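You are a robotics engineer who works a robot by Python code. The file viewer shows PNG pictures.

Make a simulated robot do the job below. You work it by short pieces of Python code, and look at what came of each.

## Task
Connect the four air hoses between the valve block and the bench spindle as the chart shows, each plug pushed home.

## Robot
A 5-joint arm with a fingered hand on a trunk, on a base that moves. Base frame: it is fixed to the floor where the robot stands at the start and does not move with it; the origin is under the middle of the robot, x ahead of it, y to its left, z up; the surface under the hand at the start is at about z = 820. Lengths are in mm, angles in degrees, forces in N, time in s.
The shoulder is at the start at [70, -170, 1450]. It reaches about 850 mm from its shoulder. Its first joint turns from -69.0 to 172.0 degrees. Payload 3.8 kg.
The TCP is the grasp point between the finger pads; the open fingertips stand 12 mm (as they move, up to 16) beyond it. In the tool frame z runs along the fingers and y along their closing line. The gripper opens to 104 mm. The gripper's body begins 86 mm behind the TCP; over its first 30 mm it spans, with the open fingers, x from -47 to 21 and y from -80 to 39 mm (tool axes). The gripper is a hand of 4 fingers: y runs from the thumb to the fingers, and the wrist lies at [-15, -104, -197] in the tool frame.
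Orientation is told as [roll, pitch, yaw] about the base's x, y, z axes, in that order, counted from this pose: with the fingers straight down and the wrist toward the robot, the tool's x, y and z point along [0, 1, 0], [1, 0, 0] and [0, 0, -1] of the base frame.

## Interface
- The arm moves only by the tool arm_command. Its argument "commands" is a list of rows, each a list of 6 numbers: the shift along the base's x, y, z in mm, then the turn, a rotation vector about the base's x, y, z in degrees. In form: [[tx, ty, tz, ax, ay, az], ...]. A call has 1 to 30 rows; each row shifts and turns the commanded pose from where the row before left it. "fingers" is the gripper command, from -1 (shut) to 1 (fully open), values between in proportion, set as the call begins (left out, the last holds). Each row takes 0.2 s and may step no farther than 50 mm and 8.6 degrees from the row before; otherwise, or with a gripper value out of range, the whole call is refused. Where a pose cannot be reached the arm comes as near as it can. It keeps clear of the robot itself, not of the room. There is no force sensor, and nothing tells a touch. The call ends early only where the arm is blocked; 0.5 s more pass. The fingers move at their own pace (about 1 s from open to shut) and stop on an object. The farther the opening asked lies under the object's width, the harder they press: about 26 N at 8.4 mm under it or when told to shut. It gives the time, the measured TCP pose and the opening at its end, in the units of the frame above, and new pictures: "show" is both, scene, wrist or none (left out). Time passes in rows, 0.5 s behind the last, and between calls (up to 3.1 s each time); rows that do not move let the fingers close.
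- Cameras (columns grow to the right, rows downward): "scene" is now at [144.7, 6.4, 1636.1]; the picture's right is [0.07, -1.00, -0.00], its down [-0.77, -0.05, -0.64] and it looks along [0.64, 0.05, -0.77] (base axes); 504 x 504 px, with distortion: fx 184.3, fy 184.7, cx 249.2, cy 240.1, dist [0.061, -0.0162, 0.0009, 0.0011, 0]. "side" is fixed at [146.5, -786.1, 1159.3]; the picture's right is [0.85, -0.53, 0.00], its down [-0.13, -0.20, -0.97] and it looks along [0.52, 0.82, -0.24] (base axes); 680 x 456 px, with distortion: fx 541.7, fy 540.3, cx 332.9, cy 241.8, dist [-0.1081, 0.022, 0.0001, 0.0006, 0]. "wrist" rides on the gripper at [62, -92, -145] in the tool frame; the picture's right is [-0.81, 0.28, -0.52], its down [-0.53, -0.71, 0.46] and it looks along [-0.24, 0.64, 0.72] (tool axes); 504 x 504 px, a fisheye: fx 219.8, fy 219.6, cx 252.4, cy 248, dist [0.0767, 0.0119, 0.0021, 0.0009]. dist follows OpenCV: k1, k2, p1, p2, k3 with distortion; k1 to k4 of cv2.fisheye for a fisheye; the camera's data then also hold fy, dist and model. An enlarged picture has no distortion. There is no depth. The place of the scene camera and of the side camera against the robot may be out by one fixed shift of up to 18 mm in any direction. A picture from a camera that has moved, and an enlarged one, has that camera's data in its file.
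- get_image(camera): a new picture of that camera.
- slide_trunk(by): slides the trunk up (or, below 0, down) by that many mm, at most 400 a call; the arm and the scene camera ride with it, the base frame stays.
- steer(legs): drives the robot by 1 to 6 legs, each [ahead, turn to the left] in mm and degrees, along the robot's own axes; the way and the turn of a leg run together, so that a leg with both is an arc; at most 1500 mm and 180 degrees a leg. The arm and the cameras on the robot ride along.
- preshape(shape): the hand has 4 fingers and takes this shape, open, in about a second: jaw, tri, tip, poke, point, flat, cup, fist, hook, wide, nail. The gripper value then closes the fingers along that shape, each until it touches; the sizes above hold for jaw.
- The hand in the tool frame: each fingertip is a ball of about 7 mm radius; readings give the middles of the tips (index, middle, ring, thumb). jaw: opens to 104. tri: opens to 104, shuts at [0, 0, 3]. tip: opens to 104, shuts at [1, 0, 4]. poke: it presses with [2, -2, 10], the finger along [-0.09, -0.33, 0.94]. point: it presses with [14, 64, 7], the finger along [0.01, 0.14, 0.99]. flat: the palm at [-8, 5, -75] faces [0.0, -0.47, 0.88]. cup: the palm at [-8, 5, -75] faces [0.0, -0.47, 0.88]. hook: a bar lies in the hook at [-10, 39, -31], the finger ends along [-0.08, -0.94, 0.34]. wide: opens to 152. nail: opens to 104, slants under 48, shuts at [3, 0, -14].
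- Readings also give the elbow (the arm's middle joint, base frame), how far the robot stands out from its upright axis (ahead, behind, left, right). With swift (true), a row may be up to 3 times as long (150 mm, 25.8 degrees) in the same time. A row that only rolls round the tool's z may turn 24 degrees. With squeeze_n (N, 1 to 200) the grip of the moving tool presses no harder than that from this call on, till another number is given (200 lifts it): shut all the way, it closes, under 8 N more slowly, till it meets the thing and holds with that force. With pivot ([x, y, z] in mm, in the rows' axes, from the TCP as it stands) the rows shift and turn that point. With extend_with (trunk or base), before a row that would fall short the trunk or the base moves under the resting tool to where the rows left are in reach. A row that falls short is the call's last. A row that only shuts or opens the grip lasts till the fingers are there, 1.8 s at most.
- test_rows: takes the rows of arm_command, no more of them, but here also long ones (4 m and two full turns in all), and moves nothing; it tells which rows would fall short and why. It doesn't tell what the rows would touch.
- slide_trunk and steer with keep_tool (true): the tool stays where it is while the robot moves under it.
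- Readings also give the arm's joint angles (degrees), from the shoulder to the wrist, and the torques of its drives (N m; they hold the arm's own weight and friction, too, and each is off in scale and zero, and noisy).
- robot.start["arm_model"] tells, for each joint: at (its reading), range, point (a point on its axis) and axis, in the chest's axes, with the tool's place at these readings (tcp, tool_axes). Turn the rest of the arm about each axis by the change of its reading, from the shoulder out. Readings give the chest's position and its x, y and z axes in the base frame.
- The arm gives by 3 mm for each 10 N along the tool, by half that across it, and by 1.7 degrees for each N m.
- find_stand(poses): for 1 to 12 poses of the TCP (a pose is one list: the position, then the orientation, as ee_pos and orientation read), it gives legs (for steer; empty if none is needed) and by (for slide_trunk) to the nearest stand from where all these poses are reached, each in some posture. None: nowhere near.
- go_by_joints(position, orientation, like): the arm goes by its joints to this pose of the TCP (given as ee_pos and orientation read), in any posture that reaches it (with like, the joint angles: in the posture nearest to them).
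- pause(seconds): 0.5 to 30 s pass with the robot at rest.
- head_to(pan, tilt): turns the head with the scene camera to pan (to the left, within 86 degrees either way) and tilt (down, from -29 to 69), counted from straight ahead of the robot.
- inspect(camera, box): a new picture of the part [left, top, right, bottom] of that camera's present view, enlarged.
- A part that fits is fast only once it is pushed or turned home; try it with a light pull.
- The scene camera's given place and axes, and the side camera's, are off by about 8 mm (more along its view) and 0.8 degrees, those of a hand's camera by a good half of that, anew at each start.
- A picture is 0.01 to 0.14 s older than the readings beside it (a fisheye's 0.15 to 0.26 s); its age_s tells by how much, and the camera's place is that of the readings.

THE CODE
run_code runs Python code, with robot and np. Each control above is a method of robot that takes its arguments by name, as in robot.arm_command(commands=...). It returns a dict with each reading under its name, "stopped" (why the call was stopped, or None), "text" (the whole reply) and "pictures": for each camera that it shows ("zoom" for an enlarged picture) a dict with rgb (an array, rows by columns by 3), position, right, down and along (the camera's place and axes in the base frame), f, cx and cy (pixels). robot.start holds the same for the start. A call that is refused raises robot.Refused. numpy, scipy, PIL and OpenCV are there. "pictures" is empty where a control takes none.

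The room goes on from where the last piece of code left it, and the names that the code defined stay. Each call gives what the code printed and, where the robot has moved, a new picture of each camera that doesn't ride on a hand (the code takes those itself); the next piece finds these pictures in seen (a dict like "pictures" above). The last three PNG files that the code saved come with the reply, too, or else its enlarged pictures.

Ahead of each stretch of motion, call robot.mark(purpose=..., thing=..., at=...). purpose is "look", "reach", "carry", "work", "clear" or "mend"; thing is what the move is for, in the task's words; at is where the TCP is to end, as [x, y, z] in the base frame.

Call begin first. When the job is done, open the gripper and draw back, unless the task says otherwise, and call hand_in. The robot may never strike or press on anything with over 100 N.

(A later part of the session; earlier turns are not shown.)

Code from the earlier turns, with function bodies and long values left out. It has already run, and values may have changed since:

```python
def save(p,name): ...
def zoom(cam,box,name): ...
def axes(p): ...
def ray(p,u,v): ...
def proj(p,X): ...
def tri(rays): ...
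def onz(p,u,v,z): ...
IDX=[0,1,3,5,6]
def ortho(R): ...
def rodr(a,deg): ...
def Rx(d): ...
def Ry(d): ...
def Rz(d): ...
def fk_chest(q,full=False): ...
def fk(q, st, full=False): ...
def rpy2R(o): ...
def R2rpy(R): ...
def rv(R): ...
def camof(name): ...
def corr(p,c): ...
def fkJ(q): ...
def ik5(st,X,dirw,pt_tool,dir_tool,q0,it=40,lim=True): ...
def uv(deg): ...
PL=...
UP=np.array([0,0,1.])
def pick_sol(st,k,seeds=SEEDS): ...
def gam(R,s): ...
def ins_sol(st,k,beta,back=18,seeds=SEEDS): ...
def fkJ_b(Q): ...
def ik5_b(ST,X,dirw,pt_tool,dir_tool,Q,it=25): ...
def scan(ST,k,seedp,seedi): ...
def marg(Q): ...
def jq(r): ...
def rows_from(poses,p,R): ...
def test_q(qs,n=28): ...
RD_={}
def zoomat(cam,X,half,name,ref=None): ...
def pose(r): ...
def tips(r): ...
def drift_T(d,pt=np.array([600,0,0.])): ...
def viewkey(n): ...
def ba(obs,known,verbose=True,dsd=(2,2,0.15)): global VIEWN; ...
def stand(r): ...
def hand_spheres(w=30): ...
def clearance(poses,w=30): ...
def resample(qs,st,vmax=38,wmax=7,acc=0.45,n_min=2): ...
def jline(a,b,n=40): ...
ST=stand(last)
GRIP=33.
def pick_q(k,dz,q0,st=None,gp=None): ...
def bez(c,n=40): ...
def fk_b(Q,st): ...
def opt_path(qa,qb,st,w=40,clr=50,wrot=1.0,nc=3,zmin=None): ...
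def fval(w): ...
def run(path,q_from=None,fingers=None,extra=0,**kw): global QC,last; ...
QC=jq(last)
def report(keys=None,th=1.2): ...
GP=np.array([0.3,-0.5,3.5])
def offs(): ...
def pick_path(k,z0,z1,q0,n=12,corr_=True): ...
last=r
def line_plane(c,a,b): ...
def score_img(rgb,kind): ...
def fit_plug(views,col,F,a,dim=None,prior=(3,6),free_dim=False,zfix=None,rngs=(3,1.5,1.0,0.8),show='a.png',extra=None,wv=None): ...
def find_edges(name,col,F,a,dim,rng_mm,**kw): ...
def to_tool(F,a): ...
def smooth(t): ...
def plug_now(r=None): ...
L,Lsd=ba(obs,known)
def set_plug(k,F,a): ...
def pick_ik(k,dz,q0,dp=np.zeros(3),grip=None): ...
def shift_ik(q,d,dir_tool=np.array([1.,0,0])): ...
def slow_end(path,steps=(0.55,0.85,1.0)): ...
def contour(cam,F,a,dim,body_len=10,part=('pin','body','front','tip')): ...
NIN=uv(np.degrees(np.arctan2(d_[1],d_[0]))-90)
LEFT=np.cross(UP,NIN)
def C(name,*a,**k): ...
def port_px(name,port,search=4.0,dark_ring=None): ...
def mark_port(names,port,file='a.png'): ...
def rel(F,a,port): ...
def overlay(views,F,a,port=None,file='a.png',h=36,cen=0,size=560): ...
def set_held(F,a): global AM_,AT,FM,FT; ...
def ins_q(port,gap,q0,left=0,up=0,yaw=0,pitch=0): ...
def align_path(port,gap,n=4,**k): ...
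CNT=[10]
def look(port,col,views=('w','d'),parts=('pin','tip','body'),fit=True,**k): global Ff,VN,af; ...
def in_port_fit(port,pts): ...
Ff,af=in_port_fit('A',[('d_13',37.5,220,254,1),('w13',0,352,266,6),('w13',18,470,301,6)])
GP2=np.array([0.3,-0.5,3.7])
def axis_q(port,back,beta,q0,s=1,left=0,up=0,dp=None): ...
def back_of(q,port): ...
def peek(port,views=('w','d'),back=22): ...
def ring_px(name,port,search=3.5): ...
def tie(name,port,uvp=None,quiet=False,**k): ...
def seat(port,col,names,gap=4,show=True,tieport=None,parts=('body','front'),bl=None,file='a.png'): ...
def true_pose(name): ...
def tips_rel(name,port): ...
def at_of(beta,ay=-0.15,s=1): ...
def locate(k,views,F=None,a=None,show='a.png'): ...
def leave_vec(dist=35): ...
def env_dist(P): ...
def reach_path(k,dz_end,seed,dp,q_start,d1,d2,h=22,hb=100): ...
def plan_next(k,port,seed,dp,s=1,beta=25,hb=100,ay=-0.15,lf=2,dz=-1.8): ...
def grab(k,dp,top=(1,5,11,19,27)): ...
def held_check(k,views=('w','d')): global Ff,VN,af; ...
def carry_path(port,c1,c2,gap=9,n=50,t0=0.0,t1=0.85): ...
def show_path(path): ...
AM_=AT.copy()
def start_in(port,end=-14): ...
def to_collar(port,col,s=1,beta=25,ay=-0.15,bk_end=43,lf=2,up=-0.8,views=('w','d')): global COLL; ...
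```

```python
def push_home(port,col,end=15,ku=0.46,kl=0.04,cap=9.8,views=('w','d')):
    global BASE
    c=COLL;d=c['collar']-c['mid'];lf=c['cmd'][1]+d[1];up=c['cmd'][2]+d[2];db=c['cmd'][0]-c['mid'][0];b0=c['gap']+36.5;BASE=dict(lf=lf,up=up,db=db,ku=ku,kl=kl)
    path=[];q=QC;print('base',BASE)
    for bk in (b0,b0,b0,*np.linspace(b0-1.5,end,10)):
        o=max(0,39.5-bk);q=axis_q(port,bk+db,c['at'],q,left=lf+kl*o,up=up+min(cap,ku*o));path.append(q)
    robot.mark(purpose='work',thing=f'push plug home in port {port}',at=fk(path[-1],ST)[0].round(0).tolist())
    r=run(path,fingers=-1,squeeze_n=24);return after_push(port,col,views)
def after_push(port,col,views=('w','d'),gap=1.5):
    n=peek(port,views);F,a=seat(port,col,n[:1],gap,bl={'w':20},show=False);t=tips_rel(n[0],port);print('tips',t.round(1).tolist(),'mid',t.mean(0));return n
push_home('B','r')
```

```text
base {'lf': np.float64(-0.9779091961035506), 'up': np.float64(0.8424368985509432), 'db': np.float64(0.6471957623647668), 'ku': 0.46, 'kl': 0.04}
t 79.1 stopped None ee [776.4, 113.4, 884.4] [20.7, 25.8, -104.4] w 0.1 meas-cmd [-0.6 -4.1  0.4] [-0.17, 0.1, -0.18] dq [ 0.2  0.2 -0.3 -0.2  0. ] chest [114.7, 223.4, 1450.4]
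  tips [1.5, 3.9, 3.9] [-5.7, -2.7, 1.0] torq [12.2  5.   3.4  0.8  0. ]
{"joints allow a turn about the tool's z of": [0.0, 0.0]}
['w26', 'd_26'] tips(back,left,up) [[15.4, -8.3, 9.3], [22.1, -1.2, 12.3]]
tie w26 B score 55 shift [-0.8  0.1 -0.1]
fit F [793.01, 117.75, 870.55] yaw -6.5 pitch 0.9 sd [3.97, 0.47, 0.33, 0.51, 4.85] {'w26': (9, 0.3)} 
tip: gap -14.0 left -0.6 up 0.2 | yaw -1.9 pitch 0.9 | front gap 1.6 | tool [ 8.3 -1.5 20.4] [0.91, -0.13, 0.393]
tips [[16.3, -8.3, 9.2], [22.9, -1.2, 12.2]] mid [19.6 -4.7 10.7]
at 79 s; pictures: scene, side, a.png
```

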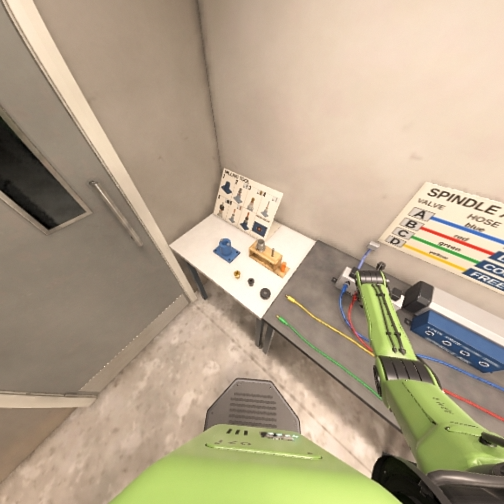

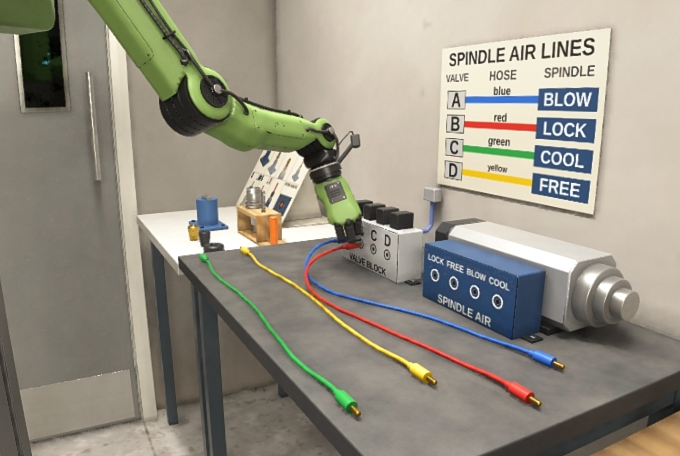

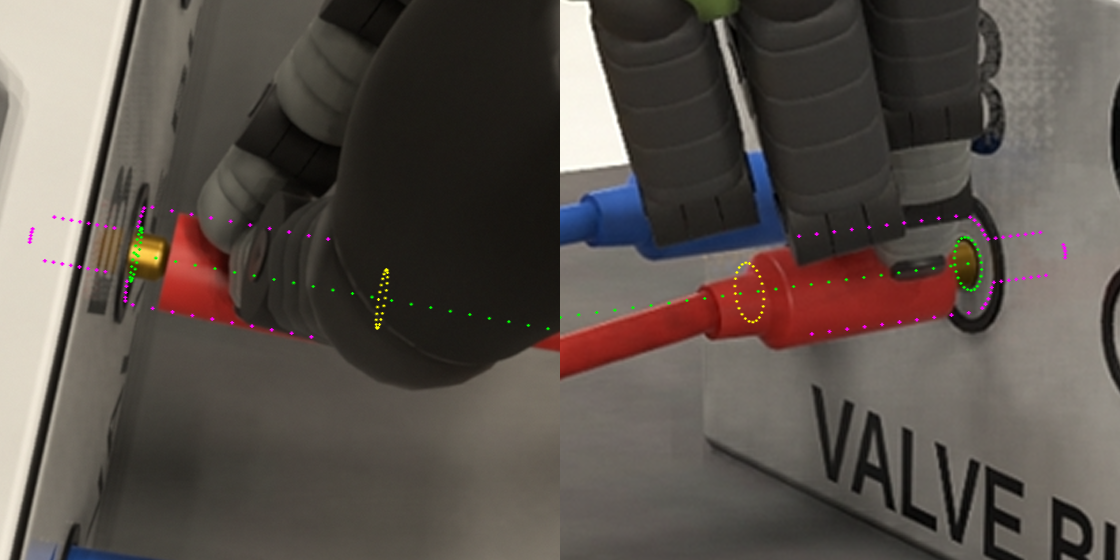

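```python
b0=back_of(QC,'B');print(b0);path=[];q=QC;a1=COLL['at']
for bk,lf,up in ((b0[0]+3,b0[1],b0[2]),(26,0.7,8),(34,1.4,3.5),(40,2,-1),(43,2.2,-2.8)):
    q=axis_q('B',bk,a1,q,left=lf,up=up);path.append(q)
robot.mark(purpose='mend',thing='pinch that slid off the red plug in port B',at=fk(path[-1],ST)[0].round(0).tolist())
r=run(path,fingers=fval(21))
def measure_collar(port,col,views=('w','d'),bl={'w':26,'d':12}):
    global COLL
    n=peek(port,views);F,a=seat(port,col,n,6,bl=bl,show=False);t=tips_rel(n[0],port);c=F-36*a-L[port];c=np.array([-c@NIN,c@LEFT,c[2]])
    p,R=pose(last);zt=np.array([R[:,2]@LEFT,R[2,2]]);zt/=np.linalg.norm(zt);yt=np.array([R[:,1]@LEFT,R[2,1]]);yt-=(yt@zt)*zt;yt/=np.linalg.norm(yt);m=t.mean(0)
    print('tips',t.round(1).tolist(),'mid',m,'collar',c,'deeper by %.1f, toward index by %.1f'%((m-c)[1:]@zt,(m-c)[1:]@yt))
    COLL.update(mid=m,collar=c,cmd=back_of(QC,port),gap=-(F-L[port])@NIN,zt=zt,yt=yt)
measure_collar('B','r')
```

```text
[15.6  0.  10.6]
t 80.4 stopped None ee [750.9, 119.7, 870.1] [20.8, 26.7, -104.3] w 22.4 meas-cmd [ 1.  -2.1 -0.5] [0.0, -0.16, -0.13] dq [-0.   0.1 -0.2  0.3  0.2] chest [116.2, 224.9, 1449.9]
  tips [-0.2, 18.1, 3.6] [0.0, -19.0, 2.9] torq [10.7  7.5  3.1  0.3  0.1]
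{"joints allow a turn about the tool's z of": [0.0, 0.0]}
['w27', 'd_27'] tips(back,left,up) [[45.1, -16.1, -11.7], [39.7, 16.3, 5.6]]
tie w27 B score 95 shift [ 0.4 -0.2  0.1]
tie d_27 B score 99 shift [ 0.  -0.1 -0.2]
fit F [788.69, 118.21, 870.36] yaw -5.0 pitch 2.5 sd [0.05, 0.05, 0.08, 0.19, 0.56] {'w27': (30, 0.13), 'd_27': (29, 0.24)} 
tip: gap -9.7 left -0.0 up 0.4 | yaw -0.4 pitch 2.5 | front gap 5.9 | tool [33.4 -7.2 16.2] [0.909, -0.164, 0.382]
tips [[44.7, -16.3, -11.6], [39.2, 16.1, 5.7]] mid [41.9 -0.1 -2.9] collar [41.9  0.3 -1.8] deeper by 0.9, toward index by 0.8
at 80 s; pictures: scene, side, a.png
```

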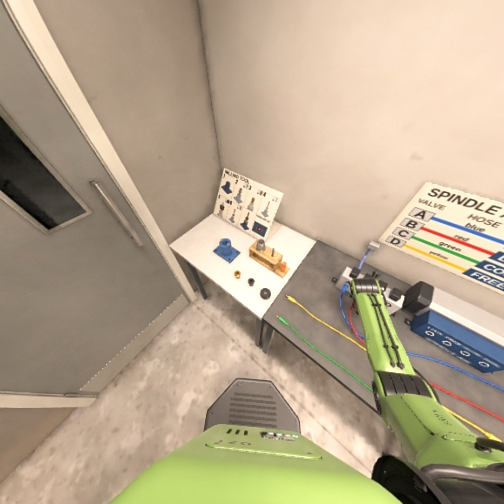

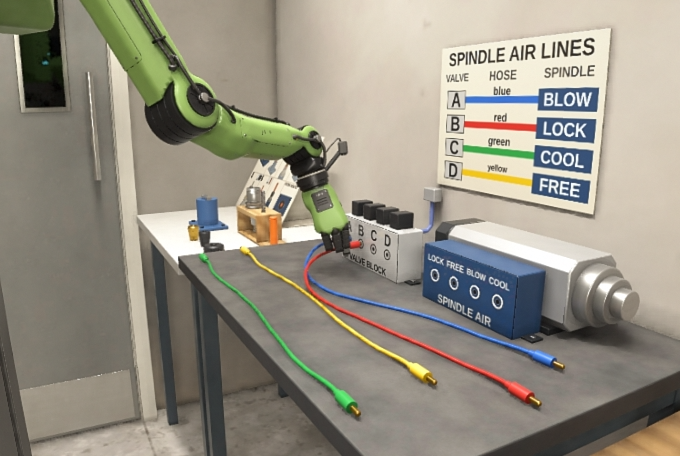

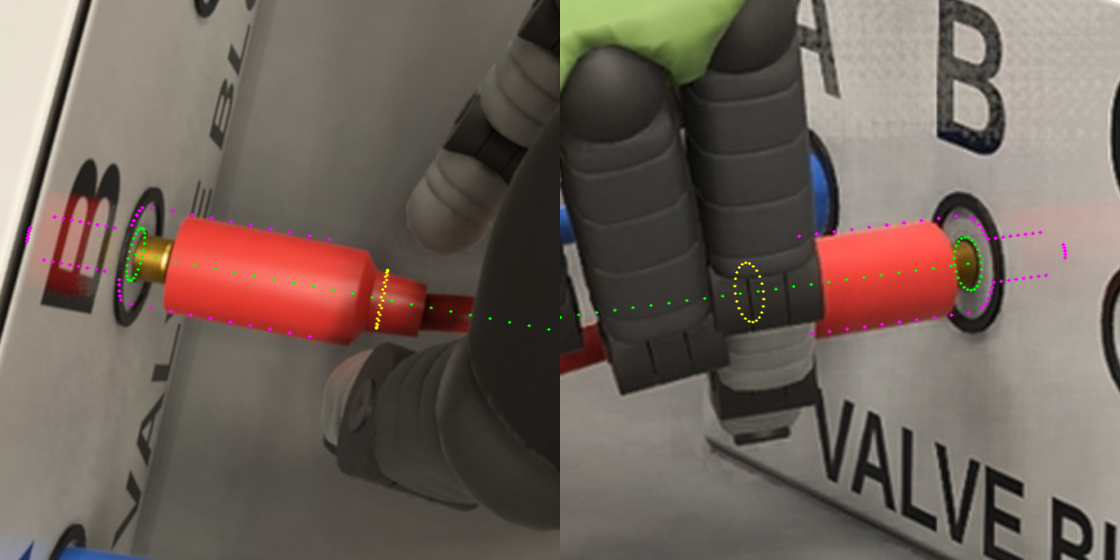

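```python
def push1(port,col,end=23,deep=2.5,ku=0.36,kl=0.0,views=('w','d')):
    global BASE
    c=COLL;d=(c['collar']-c['mid'])[1:]+deep*c['zt'];lf=c['cmd'][1]+d[0];up=c['cmd'][2]+d[1];db=c['cmd'][0]-c['mid'][0];b0=c['gap']+36.5;BASE=dict(lf=lf,up=up,db=db)
    path=[];q=QC;print('base',np.array([lf,up,db]))
    for bk in (b0,b0,b0,*np.linspace(b0-1.5,end,7)):
        o=max(0,c['gap']+33.5-bk);q=axis_q(port,bk+db,c['at'],q,left=lf+kl*o,up=up+ku*o);path.append(q)
    robot.mark(purpose='work',thing=f'push plug home in port {port}',at=fk(path[-1],ST)[0].round(0).tolist())
    r=run(path,fingers=-1,squeeze_n=24);return after_push(port,col,views,gap=4)
push1('B','r');print(back_of(QC,'B'))
```

```text
base [ 3.6 -4.   1.1]
t 82.7 stopped None ee [756.0, 121.6, 868.8] [19.6, 26.2, -105.1] w 3.0 meas-cmd [-12.9  -0.1  -6.5] [-0.14, 1.0, -0.39] dq [-0.8 -0.4  0.  -0.4  0.4] chest [112.9, 224.5, 1450.3]
  tips [0.6, 7.2, 3.1] [-4.1, -3.1, 0.8] torq [22.4 19.4  9.   3.8  0.7]
{"joints allow a turn about the tool's z of": [0.0, 0.0]}
['w28', 'd_28'] tips(back,left,up) [[38.2, -4.6, -7.4], [41.7, 5.1, -2.3]]
tie w28 B score 87 shift [ 0.6  2.  -0.1]
fit F [788.93, 117.31, 870.86] yaw -0.2 pitch -1.5 sd [0.14, 0.06, 0.29, 0.26, 1.45] {'w28': (30, 0.12)} 
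tip: gap -10.0 left 0.4 up -0.1 | yaw 4.3 pitch -1.5 | front gap 5.6 | tool [31.  -4.9 11.1] [0.865, -0.219, 0.452]
tips [[37.7, -2.6, -7.5], [41.2, 7.2, -2.4]] mid [39.5  2.3 -4.9]
[24.1  3.6  1.9]
at 83 s; pictures: scene, side, a.png
```

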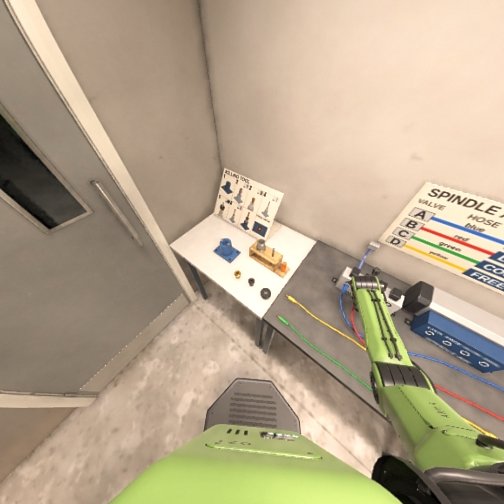

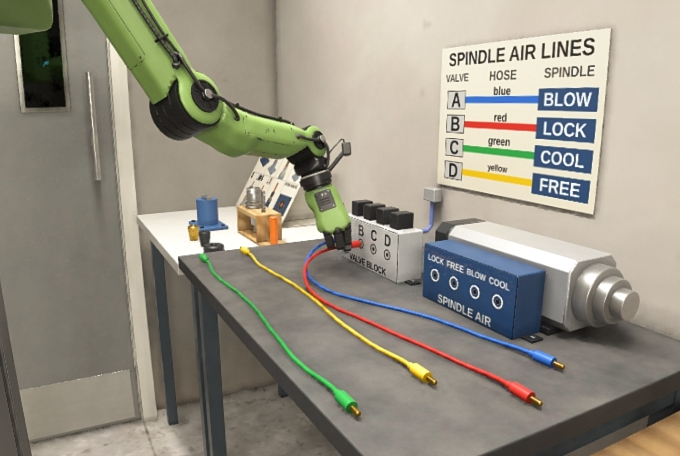

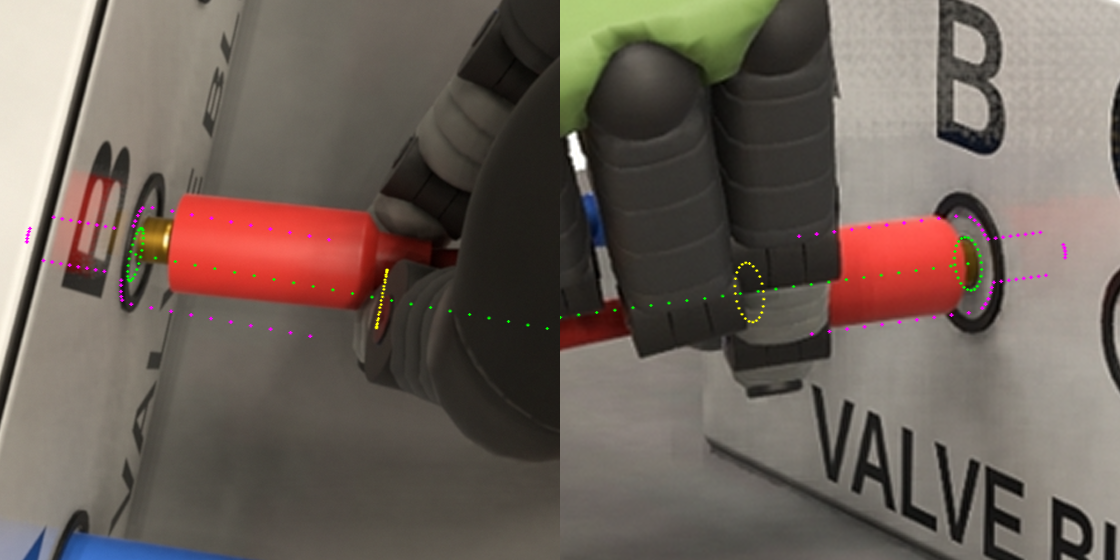

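```python
b=back_of(QC,'B');path=[];q=QC
for dbk,dl,du in ((0,2,0),(-1,4,0.3),(-3,4.8,1.1),(-5,5,1.9),(-7,5,2.7),(-8,5,3.1)):
    q=axis_q('B',b[0]+dbk,COLL['at'],q,left=b[1]+dl,up=b[2]+du);path.append(q)
r=run(path);after_push('B','r');print(back_of(QC,'B'))
```

```text
t 84.1 stopped None ee [758.0, 122.9, 869.6] [18.8, 26.1, -105.4] w 2.9 meas-cmd [-19.3  -3.1  -8.8] [-0.41, 1.75, -0.33] dq [-1.3 -0.5  0.2 -1.   0.4] chest [111.7, 224.2, 1450.0]
  tips [1.4, 8.8, 4.6] [-5.4, -1.2, -0.2] torq [29.9 21.4 13.6  6.3  0.8]
{"joints allow a turn about the tool's z of": [0.0, 0.0]}
['w29', 'd_29'] tips(back,left,up) [[35.3, -4.3, -8.4], [41.7, 5.0, -1.9]]
tie w29 B score 86 shift [-0.2  0.6 -0.1]
fit F [789.1, 117.35, 870.86] yaw -0.2 pitch -1.3 sd [0.14, 0.06, 0.29, 0.27, 1.48] {'w29': (30, 0.17)} 
tip: gap -10.1 left 0.4 up -0.1 | yaw 4.4 pitch -1.3 | front gap 5.5 | tool [29.7 -3.2 10.3] [0.87, -0.225, 0.439]
tips [[35.5, -3.7, -8.5], [41.9, 5.6, -2.0]] mid [38.7  0.9 -5.2]
[16.1  8.6  5. ]
at 84 s; pictures: scene, side, a.png
```

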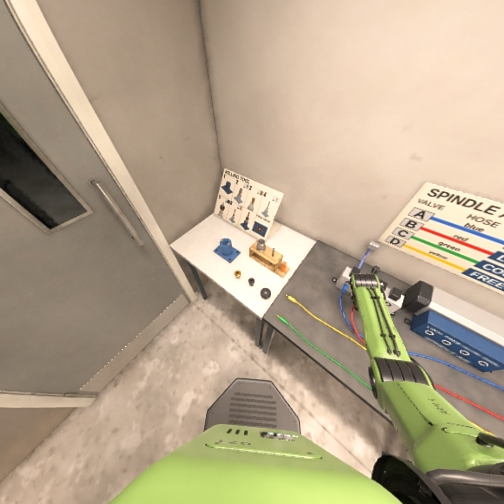

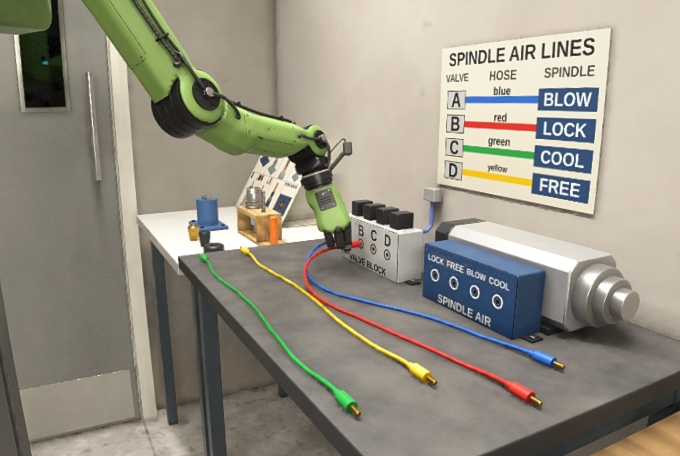

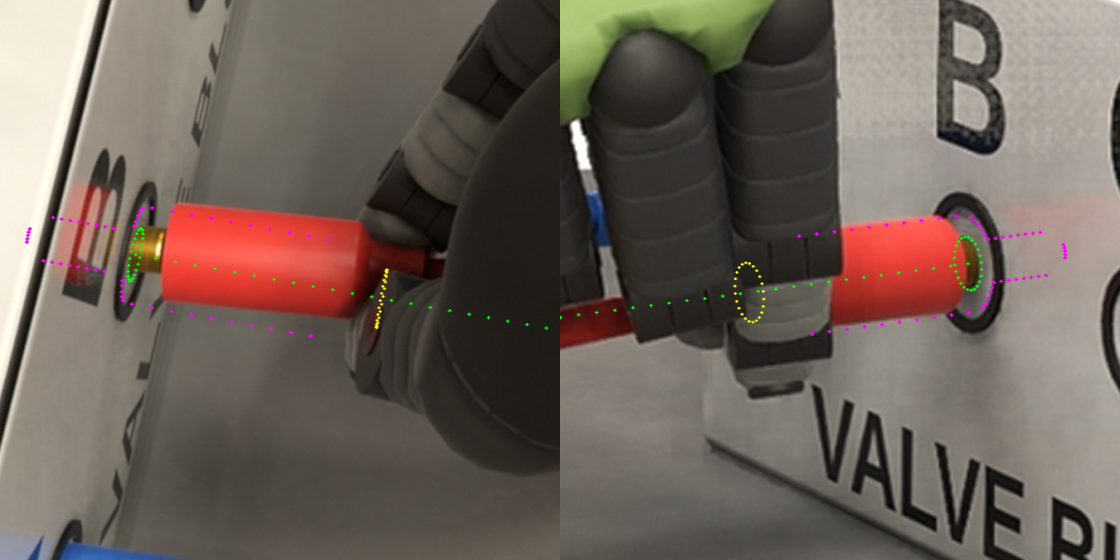

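```python
def force(r,r0):
    q=jq(r);p,R,pts,axs=fkJ(q);P=p+R@GP2;J=np.cross(axs,P-pts)/1000;dt=np.array(r['joint torques'])[IDX]-np.array(r0['joint torques'])[IDX]
    w=1/np.array([1.0,1.0,0.5,0.12,0.06]);f=np.linalg.lstsq(J*w[:,None],dt*w,rcond=None)[0];F=Rz(ST[2])@f
    return np.array([F@NIN,F@LEFT,F[2]]),dt-J@f
for n,n0 in (('w15','w14'),('w16','w14'),('w18','w17'),('w19','w17'),('w20','w17'),('w28','w27'),('w29','w27')):
    print(n,*force(RD_[n],RD_[n0]))
```

```text
w15 [14.5  1.6 -0.9] [ 1.3  0.9 -0.3 -0.  -0.1]
w16 [3.1 0.4 1.4] [ 1.7  0.7 -0.4 -0.  -0.1]
w18 [17.6  3.3  2.8] [-0.5  1.3  0.1  0.  -0.1]
w19 [20.9  2.   6.9] [-0.2  1.8 -0.   0.  -0.1]
w20 [-7.8  0.8  0.8] [-1.   0.4  0.3  0.  -0. ]
w28 [17.9 -3.5  9.4] [ 0.2  1.7 -0.1  0.  -0.1]
w29 [27.   1.7 13.5] [-0.3  2.9  0.   0.1 -0.2]
at 84 s; pictures: none, as the robot has not moved
```

```python
b=back_of(QC,'B');path=[];q=QC
for dbk,dl,du in ((0.3,1.3,-0.7),(0.6,2.6,-1.4),(1,3.8,-2)):
    q=axis_q('B',b[0]+dbk,COLL['at'],q,left=b[1]+dl,up=b[2]+du);path.append(q)
r=run(path);after_push('B','r',gap=3);print(back_of(QC,'B'),force(last,RD_['w27']))
```

```text
t 85.1 stopped None ee [763.2, 127.7, 868.4] [19.0, 26.6, -105.3] w 3.0 meas-cmd [-13.4  -2.1  -8. ] [-0.37, 1.48, -0.31] dq [-0.6 -0.4 -0.5 -0.6  0.3] chest [113.6, 223.8, 1450.7]
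  tips [1.2, 8.4, 3.3] [-4.9, 1.0, -0.9] torq [25.2 17.9 10.9  4.8  0.6]
{"joints allow a turn about the tool's z of": [0.0, 0.0]}
['w30', 'd_30'] tips(back,left,up) [[31.1, 0.9, -8.4], [37.1, 7.8, -3.3]]
tie w30 B score 76 shift [-2.  -1.9 -0.1]
fit F [792.79, 117.51, 870.62] yaw -2.6 pitch 1.0 sd [0.16, 0.06, 0.27, 0.29, 1.77] {'w30': (30, 0.23)} 
tip: gap -13.8 left 0.2 up 0.3 | yaw 2.0 pitch 1.0 | front gap 1.8 | tool [30.5  0.8  7.4] [0.895, -0.204, 0.396]
tips [[33.0, -1.2, -8.5], [38.9, 5.8, -3.4]] mid [36.   2.3 -6. ]
[17.1 12.4  3. ] (array([20.1,  0.9, 10.1]), array([ 0.1,  2. , -0.1,  0. , -0.1]))
at 85 s; pictures: scene, side, a.png
```

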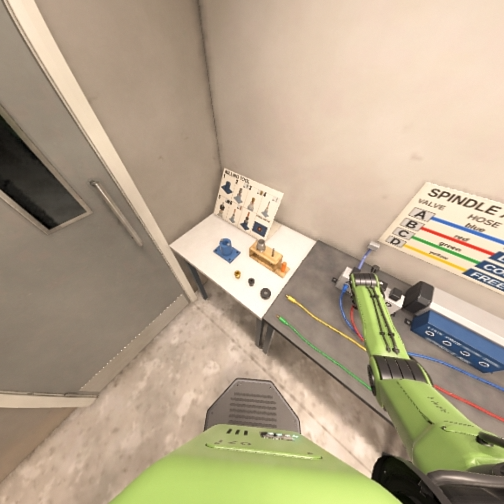

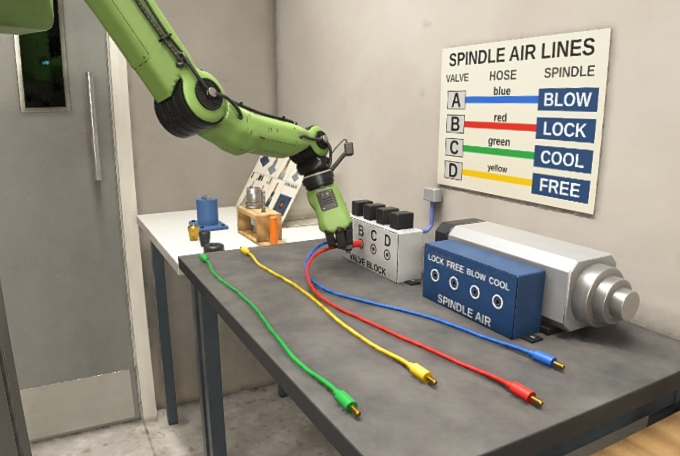

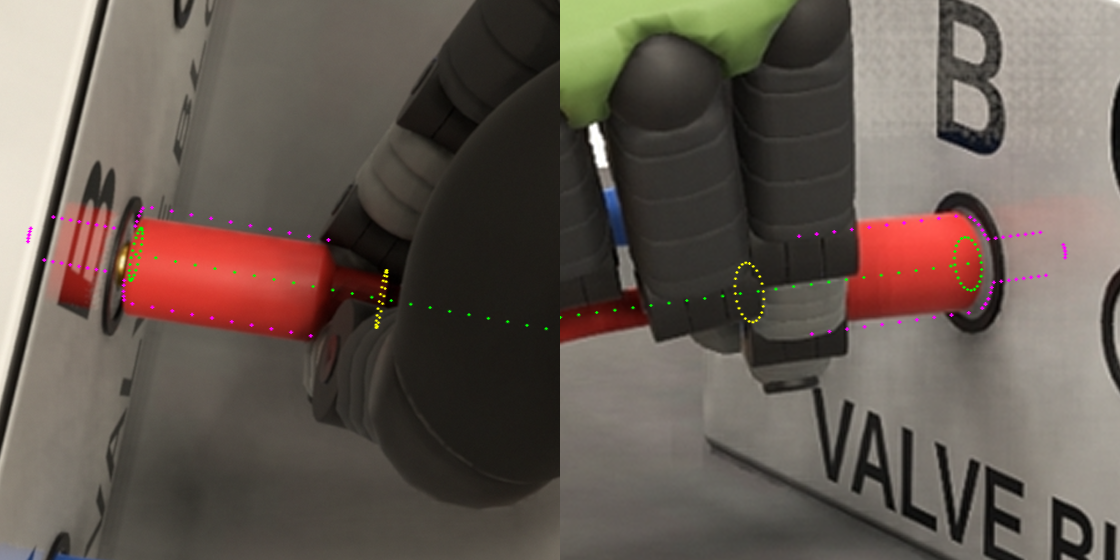

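```python
F,a=seat('B','r',['w30','d_30'],1.8,bl={'w':26,'d':14},show=False)
b=back_of(QC,'B');path=[];q=QC
for dbk,dl,du in ((-1,0.8,-0.8),(-2.5,1.5,-1.2),(-4,2,-1.0)):
    q=axis_q('B',b[0]+dbk,COLL['at'],q,left=b[1]+dl,up=b[2]+du);path.append(q)
r=run(path)
def after_push(port,col,views=('w','d'),gap=1.5,bl={'w':24,'d':14},ref=None):
    global SEAT
    n=peek(port,views);F,a=seat(port,col,n,gap,bl=bl);t=tips_rel(n[0],port);c=F-36*a-L[port];SEAT=dict(gap=-(F-L[port])@NIN,c=np.array([c@LEFT,c[2]]),mid=t.mean(0))
    print('tips',t.round(1).tolist(),'mid',t.mean(0),'collar',SEAT['c'],'cmd',back_of(QC,port));return n
after_push('B','r',gap=0.7);print(force(last,RD_['w27']))
```

```text
tie w30 B score 76 shift [-2.  -1.9 -0.1]
tie d_30 B score 82 shift [ 0.1 -0.1 -0.1]
fit F [792.52, 117.59, 871.29] yaw -2.9 pitch -1.5 sd [0.05, 0.06, 0.09, 0.21, 0.51] {'w30': (30, 0.21), 'd_30': (30, 0.26)} 
tip: gap -13.6 left 0.2 up 0.3 | yaw 1.7 pitch -1.5 | front gap 2.1 | tool [30.4  0.5  6.8] [0.884, -0.181, 0.43]
t 85.9 stopped None ee [766.6, 128.1, 866.6] [19.1, 26.9, -105.4] w 3.0 meas-cmd [-14.1  -3.4  -8.8] [-0.34, 1.34, -0.45] dq [-0.9 -0.3 -0.1 -0.6  0.4] chest [113.3, 222.9, 1450.5]
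  tips [1.1, 7.8, 3.2] [-4.7, 2.2, -2.1] torq [25.8 17.3 11.7  5.   0.6]
{"joints allow a turn about the tool's z of": [0.0, 0.0]}
['w31', 'd_31'] tips(back,left,up) [[27.8, 2.1, -9.9], [34.2, 7.0, -4.6]]
tie w31 B score 71 shift [ 0.2 -0.2  0. ]
tie d_31 B score 88 shift [ 0.  -0.1 -0.2]
fit F [794.78, 117.38, 871.2] yaw -3.2 pitch -3.7 sd [0.08, 0.07, 0.1, 0.26, 0.59] {'w31': (25, 0.31), 'd_31': (29, 0.33)} 
tip: gap -15.8 left 0.1 up -0.4 | yaw 1.4 pitch -3.7 | front gap -0.2 | tool [30.1  0.5  4.7] [0.872, -0.158, 0.464]
tips [[27.6, 1.9, -9.9], [34.0, 6.8, -4.5]] mid [30.8  4.4 -7.2] collar [-1.1  2.9] cmd [13.1 14.4  2. ]
(array([20.3,  2.3, 11. ]), array([-0.4,  2. ,  0.1,  0. , -0.1]))
at 86 s; pictures: scene, side, a.png
```

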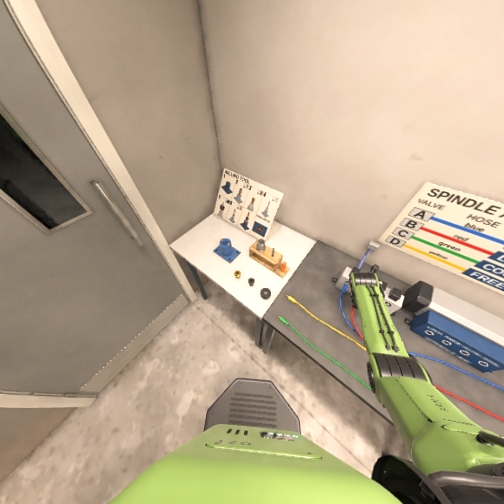

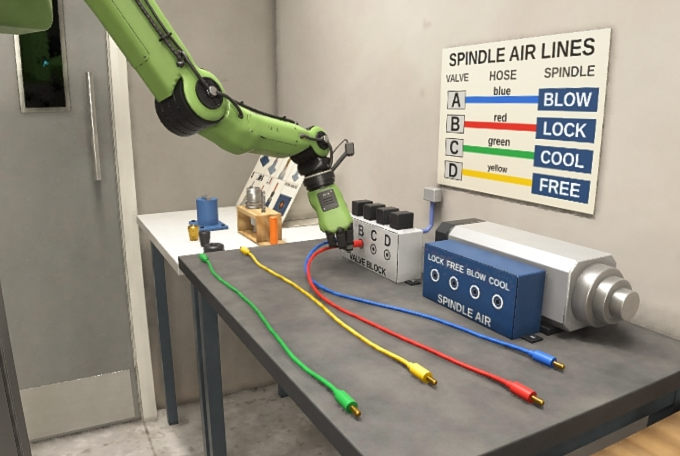

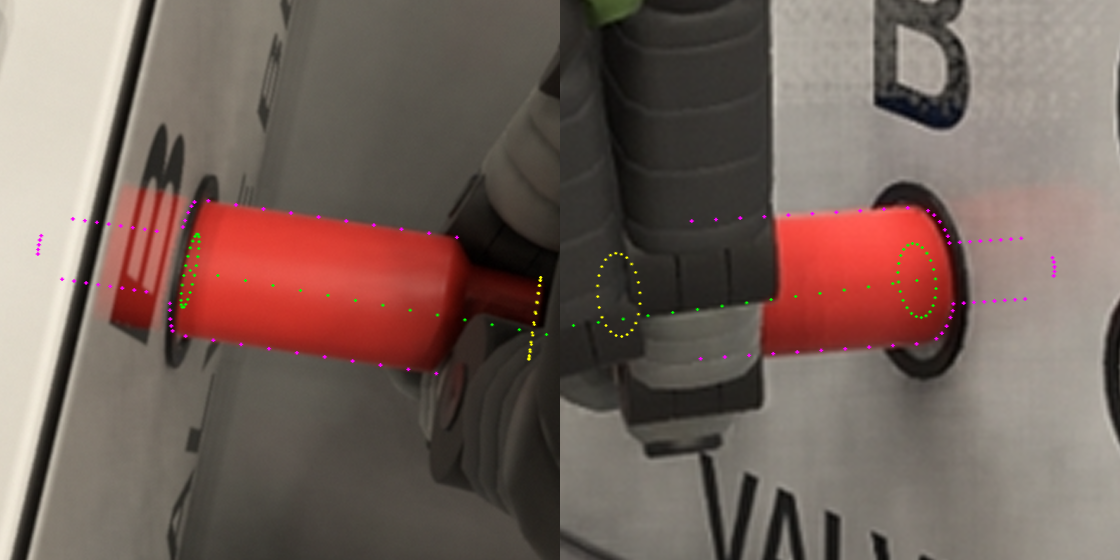

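```python
def pull(port,col,lf,up,b_free=33,views=('w','d')):
    b=back_of(QC,port);path=[];q=QC
    for t in (0.35,0.7,1): q=axis_q(port,b[0]+(b_free-b[0])*t,COLL['at'],q,left=b[1]+(lf-b[1])*t,up=b[2]+(up-b[2])*t);path.append(q)
    for bk in (b_free+3.5,b_free+6): q=axis_q(port,bk,COLL['at'],q,left=lf,up=up-0.3*(bk-b_free));path.append(q)
    robot.mark(purpose='work',thing=f'light pull on the plug in port {port}',at=fk(path[-1],ST)[0].round(0).tolist())
    r=run(path,fingers=-1,squeeze_n=14);return after_push(port,col,views,gap=0.3)
pull('B','r',9.5,-6,b_free=31.5);print(force(last,RD_['w27']))
zoomat('scene',[L['yL'],L['gL']],42,'s_32');zoomat('side',[L['gL'],L['yL']],56,'d_32b');
```

```text
t 87.2 stopped None ee [762.7, 126.5, 863.7] [20.8, 27.7, -104.3] w 3.0 meas-cmd [ 6.7 -2.1 -1.8] [0.14, -0.33, -0.13] dq [ 0.7  0.1 -1.2  0.9 -0.2] chest [119.5, 221.9, 1449.7]
  tips [2.9, 4.0, 2.8] [-0.8, 0.4, -0.1] torq [ 8.2  6.6  3.  -0.9  0. ]
{"joints allow a turn about the tool's z of": [0.0, 0.0]}
['w32', 'd_32'] tips(back,left,up) [[29.3, 2.9, -10.2], [33.3, 6.1, -7.3]]
tie w32 B score 75 shift [ 0.5  1.1 -0. ]
tie d_32 B score 90 shift [ 0.  -0.1 -0.2]
fit F [794.67, 117.31, 871.3] yaw -3.1 pitch -3.2 sd [0.07, 0.06, 0.1, 0.24, 0.57] {'w32': (29, 0.21), 'd_32': (30, 0.32)} 
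tip: gap -15.7 left 0.1 up -0.2 | yaw 1.5 pitch -3.2 | front gap -0.1 | tool [33.6 -2.6  5.1] [0.866, -0.146, 0.479]
tips [[29.0, 4.0, -10.2], [32.9, 7.2, -7.3]] mid [30.9  5.6 -8.7] collar [-1.3  2.7] cmd [37.5  9.5 -7.8]
(array([-7.8, -1.5,  5.5]), array([-0.6, -0.5,  0.2,  0. ,  0. ]))
s_32 6.07 times;  1117.8 [[272.4, 203.6], [218.2, 325.1]]
d_32b 5.97 times;  3231.4 [[219.2, 246.2], [464.2, 205.3]]
at 87 s; pictures: scene, side, a.png, s_32.png, d_32b.png
```

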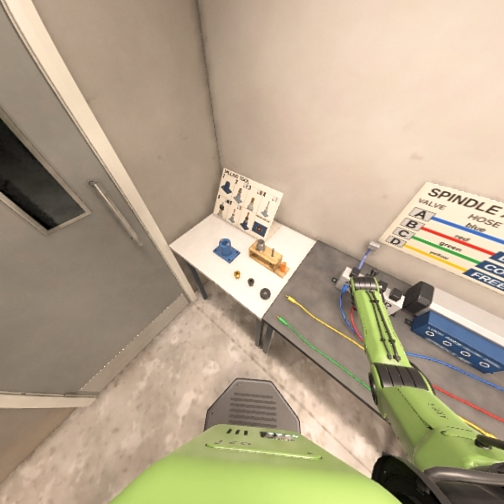

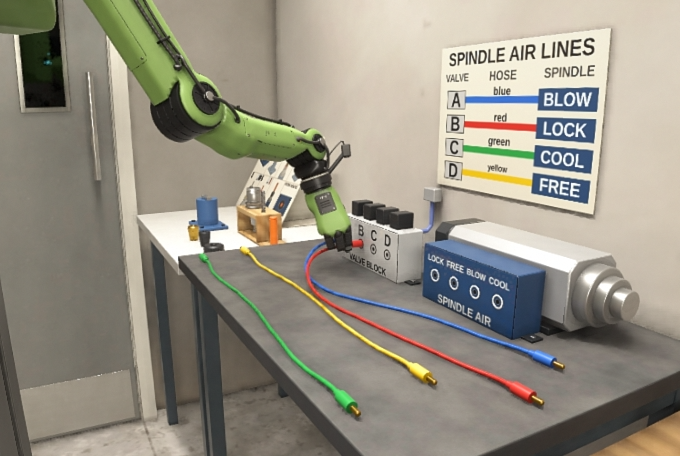

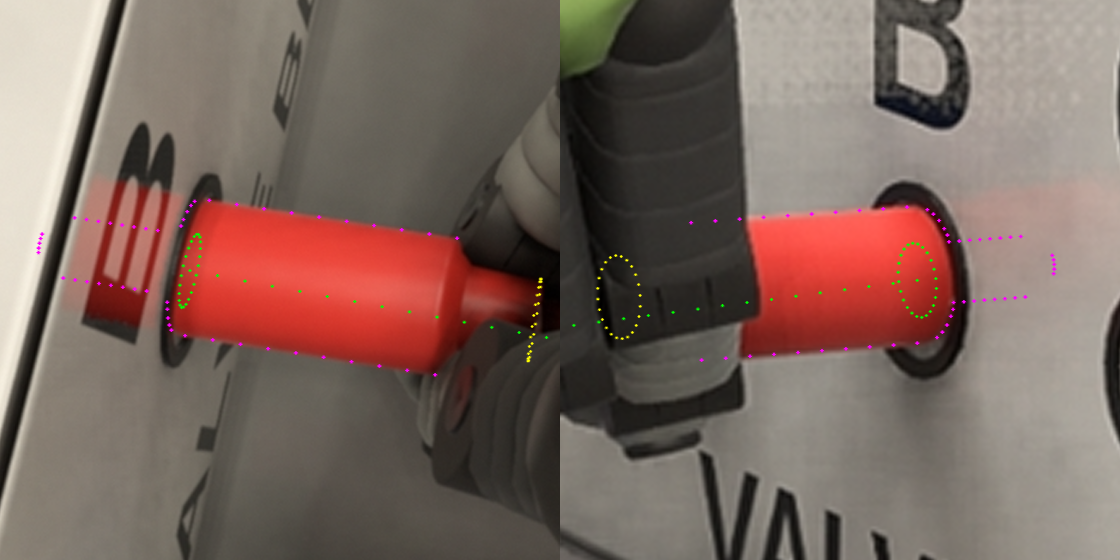

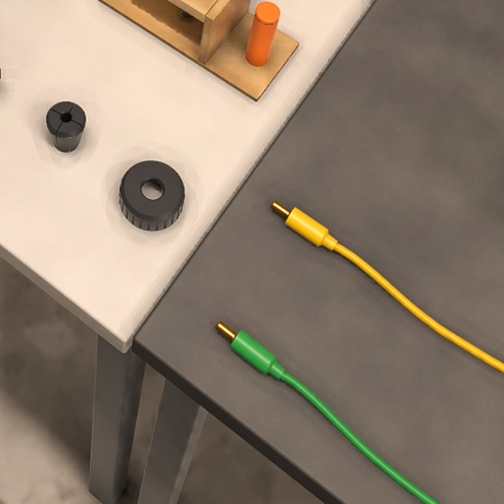

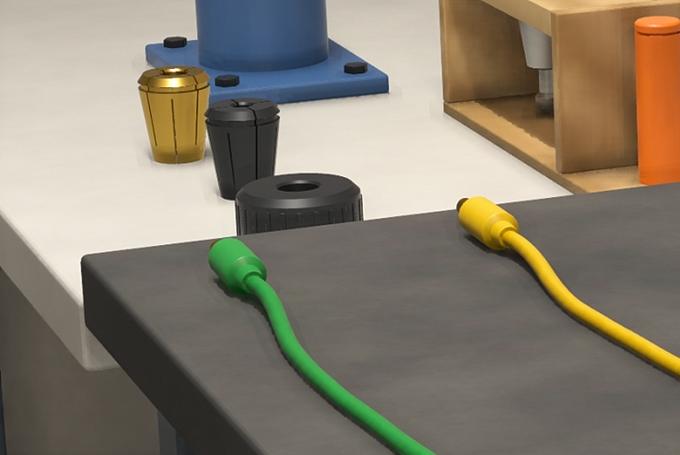

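```python
DONE=['A','B']
Fg,ag=locate('gL',{'s_32':dict(body_len=26),'d_32b':dict(body_len=26,part=('body','front'))},show='b.png');set_plug('gL',Fg,ag)
Fy,ay_=locate('yL',{'s_32':dict(body_len=26),'d_32b':dict(body_len=26,part=('body','front'))},show=None);set_plug('yL',Fy,ay_)
def plan_next(k,port,seed,dp,hb=100,dz=-1.8,vmax=30):
    b=back_of(QC,port);q0=axis_q(port,b[0]-3,COLL['at'],QC,left=b[1]-0.3*(b[1]-2),up=b[2]+0.3*(0-b[2]));p,R=fk(q0,ST);v=-R[:,2]+0.5*UP;v/=np.linalg.norm(v)
    path=np.r_[[q0],slow_end(resample(reach_path(k,dz,seed,dp,q0,(22+max(0,-b[2]))*v,45*(v+0.7*UP)/1.6,hb=hb),ST,vmax=vmax,wmax=7.5),(0.7,1.0))]
    ps=[fk(q,ST) for q in path];print(len(path),'end',ps[-1][0]+ps[-1][1]@GP+dp,R2rpy(ps[-1][1]),path[-1],clearance(ps[1:],27))
    print([(p+R@GP).round(0).tolist() for p,R in ps[::2]])
    print(robot.test_rows(commands=rows_from(ps,*fk(QC,ST))[:30])['text'].split('\n')[0]);return path
dpg=np.array([-0.8,-1.2,-0.1])
path=plan_next('gL','B',[-16,-3,84,-19,43],dpg,hb=130)
```

```text
fit F [526.88, 348.25, 828.4] yaw 83.1 pitch 0.0 sd [0.07, 0.12, 0.05, 0.25, 0.11] {'s_32': (47, 0.13), 'd_32b': (27, 0.36)} 
fit F [629.05, 356.19, 828.41] yaw 85.0 pitch -0.0 sd [0.09, 0.15, 0.05, 0.34, 0.11] {'s_32': (30, 0.09), 'd_32b': (28, 0.36)} 
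21 end [524.8 331.  826.2] [35.9  0.  -6.9] [-17.3  -2.5  84.3 -17.5  47.1] {'valve': (25.8, 0, 0), 'sol': (32.7, 0, 0), 'table': (-1.5, 19, 0), 'plugA': (10.7, 5, 1), 'plugB': (5.1, 0, 1)}
[[761.0, 128.0, 865.0], [751.0, 121.0, 893.0], [726.0, 158.0, 898.0], [697.0, 196.0, 892.0], [665.0, 232.0, 887.0], [632.0, 264.0, 886.0], [598.0, 292.0, 887.0], [566.0, 315.0, 888.0], [537.0, 331.0, 878.0], [526.0, 332.0, 835.0], [526.0, 332.0, 826.0]]
would fall short: row 18 (row 18: the arm would meet the robot's body; short by 16.0 mm and 3.0 degrees; another posture of the arm reaches the last pose; with extend_with the robot looks for a place from which the rows are in reach)
at 87 s; pictures: scene, side, b.png
```

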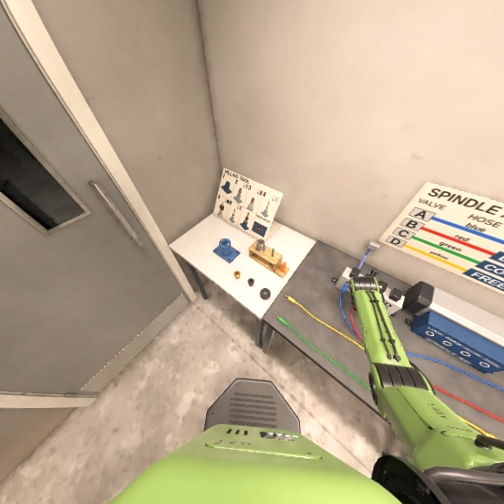

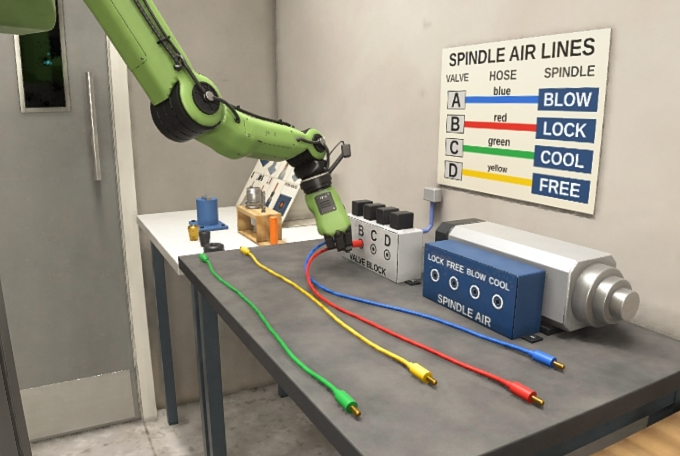

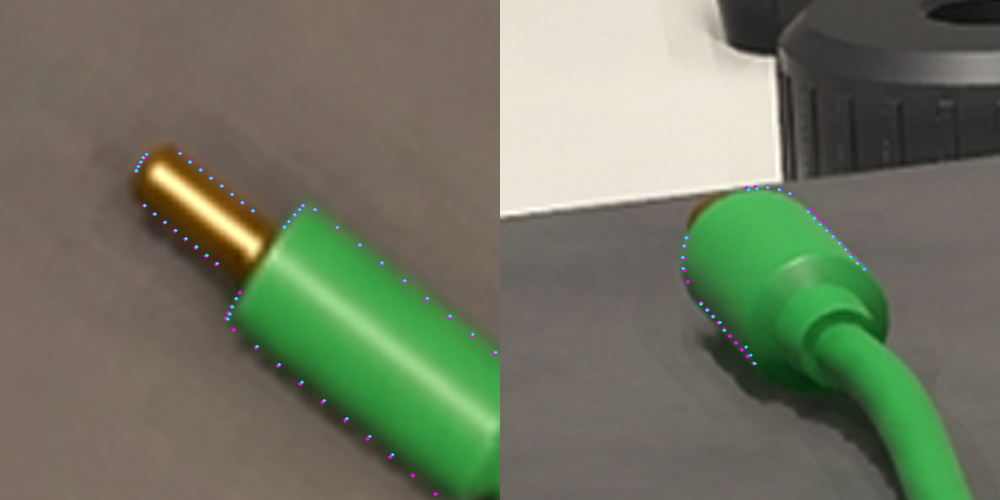

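```python
def pick_ik(k,dz,q0,dp=np.zeros(3),grip=None,dyaw=None,roll=None):
    tip,yaw=PL[k];s=1 if k[1]=='L' else -1;o=TW.get(k,(0,0));dyaw=o[0] if dyaw is None else dyaw;roll=o[1] if roll is None else roll
    y=uv(yaw-90*s+dyaw)*np.cos(np.radians(roll))-UP*np.sin(np.radians(roll))
    q,e=ik5(ST,np.array(tip)-(grip or GRIP)*uv(yaw)+UP*dz-dp,y,GP,np.array([0,1.,0]),q0);assert e<0.05,e;return q
TW={}
def test_to(qs,n=25):
    pp=[fk(q,ST) for q in jline(QC,qs,n)];return robot.test_rows(commands=rows_from(pp[1:],*pp[0]))['text'].split('\n')[0][:40]
for dyaw,roll in ((0,0),(4,0),(-4,0),(0,2),(0,-2)):
    for dz in (0,25,50):
        q=pick_ik('gL',dz,[-16,-3,84,-19,43],dpg,dyaw=dyaw,roll=roll);print(dyaw,roll,dz,q,R2rpy(fk(q,ST)[1]),test_to(q))
```

```text
0 0 0 [-17.4  -2.5  84.9 -17.8  47.1] [35.9  0.  -6.9] every row is in reach
0 0 25 [-19.3  -2.8  91.8 -22.8  46.9] [35.9  0.  -6.9] every row is in reach
0 0 50 [-20.8  -3.   98.1 -27.7  46.6] [35.9  0.  -6.9] would fall short: row 25 (row 25: the ar
4 0 0 [-16.6  -2.7  86.7 -23.5  41.3] [30.8  0.  -2.9] every row is in reach
4 0 25 [-18.3  -2.9  93.4 -28.4  41.1] [30.9  0.  -2.9] every row is in reach
4 0 50 [-19.6  -3.2  99.6 -33.2  40.9] [31.   0.  -2.9] every row is in reach
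-4 0 0 [-18.   -2.4  82.  -10.4  53.3] [ 41.9   0.  -10.9] every row is in reach
-4 0 25 [-20.2  -2.6  89.2 -15.5  53. ] [ 41.8   0.  -10.9] would fall short: row 25 (row 25: the ar
-4 0 50 [-21.9  -2.9  95.8 -20.5  52.7] [ 41.8   0.  -10.9] would fall short: row 24, 25 (row 24: th
0 2 0 [-16.9  -2.5  86.  -21.8  47.3] [34.5  2.  -6.9] every row is in reach
0 2 25 [-18.7  -2.7  92.7 -26.8  47.1] [34.6  2.  -6.9] every row is in reach
0 2 50 [-20.1  -3.   99.  -31.6  46.8] [34.6  2.  -6.9] would fall short: row 25 (row 25: the ar
0 -2 0 [-17.8  -2.5  83.6 -13.8  46.9] [37.1 -2.  -6.9] every row is in reach
0 -2 25 [-19.8  -2.8  90.6 -18.9  46.6] [37.1 -2.  -6.9] would fall short: row 25 (row 25: the ar
0 -2 50 [-21.4  -3.1  97.1 -23.7  46.3] [37.1 -2.  -6.9] would fall short: row 24, 25 (row 24: th
at 87 s; pictures: scene, side
```

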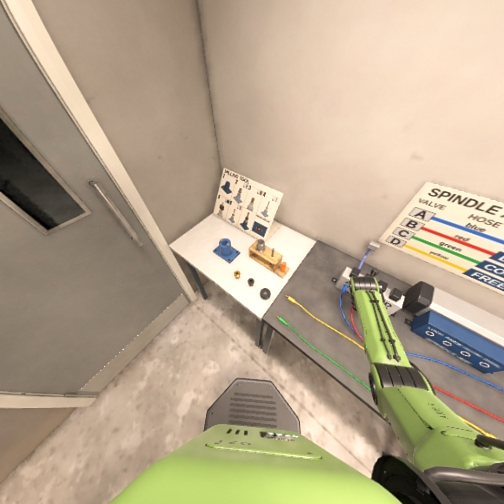

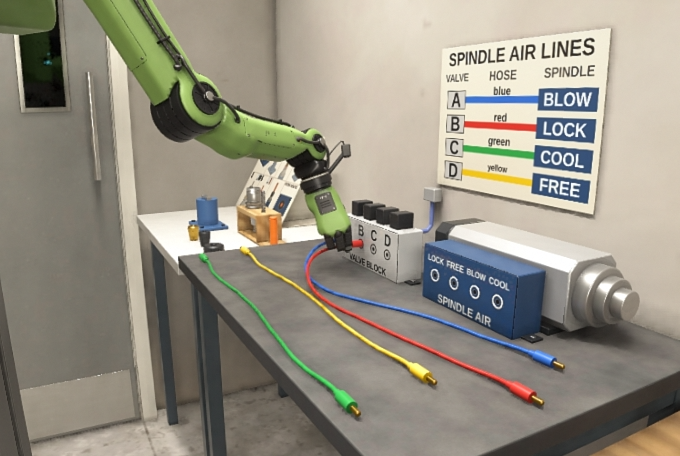

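```python
TW['gL']=(4,0)
def plan_next(k,port,seed,dp,hb=100,dz=-1.8,vmax=30,rise=45):
    b=back_of(QC,port);q0=axis_q(port,b[0]-3,COLL['at'],QC,left=b[1]-0.3*(b[1]-2),up=b[2]+0.3*(0-b[2]));p,R=fk(q0,ST);v=-R[:,2]+0.5*UP;v/=np.linalg.norm(v)
    path=np.r_[[q0],slow_end(resample(reach_path(k,dz,seed,dp,q0,(22+max(0,-b[2]))*v,rise*(v+0.7*UP)/1.6,hb=hb),ST,vmax=vmax,wmax=7.5),(0.7,1.0))]
    ps=[fk(q,ST) for q in path];print(len(path),'end',ps[-1][0]+ps[-1][1]@GP+dp,R2rpy(ps[-1][1]),path[-1],clearance(ps[1:],27))
    print([(p+R@GP).round(0).tolist() for p,R in ps[::2]])
    t=robot.test_rows(commands=rows_from(ps,*fk(QC,ST))[:30])['text'].split('\n')[0];print(t);return path,t.startswith('every')
path,ok=plan_next('gL','B',[-16,-3,84,-19,43],dpg,hb=105,rise=70)
if ok:
    robot.mark(purpose='reach',thing='green hose, valve-end plug',at=fk(path[-1],ST)[0].round(0).tolist())
    r=run(path,fingers=fval(28));print(tips(last)[[0,3]])
    zoomat('side',[Fg],56,'d_33');zoom('wrist',[185,245,275,335],'w33');CNT[0]=33
```

```text
21 end [524.8 331.  826.2] [30.8  0.  -2.9] [-16.4  -2.7  86.2 -23.1  41.3] {'valve': (25.9, 0, 0), 'sol': (32.6, 0, 0), 'table': (-1.4, 19, 0), 'plugA': (17.1, 0, 0), 'plugB': (5.1, 0, 1)}
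[[761.0, 128.0, 865.0], [751.0, 121.0, 894.0], [726.0, 154.0, 907.0], [698.0, 191.0, 900.0], [667.0, 225.0, 894.0], [634.0, 257.0, 889.0], [601.0, 286.0, 886.0], [569.0, 309.0, 883.0], [539.0, 328.0, 876.0], [526.0, 332.0, 835.0], [526.0, 332.0, 826.0]]
every row is in reach
t 91.9 stopped None ee [527.2, 329.0, 832.3] [31.1, -0.1, -3.0] w 28.4 meas-cmd [ 1.2 -1.1  3.1] [0.25, -0.11, -0.13] dq [ 0.   0.2  0.5 -0.4  0.3] chest [115.5, 222.6, 1450.0]
  tips [0.2, 20.8, 3.3] [1.6, -22.3, 2.2] torq [ 1.4 -0.1  1.4  0.1 -0. ]
{"joints allow a turn about the tool's z of": [0.0, 0.0]}
[[548.1 329.8 829.6]
 [505.1 332.7 831.2]]
d_33 5.93 times;  3213.3 [[344.4, 225.4]]
w33 5.24 times; it has an f, cx and cy of its own 1152.1 378.8 15.9 (504, 504, 3)
at 92 s; pictures: scene, side, d_33.png, w33.png
```

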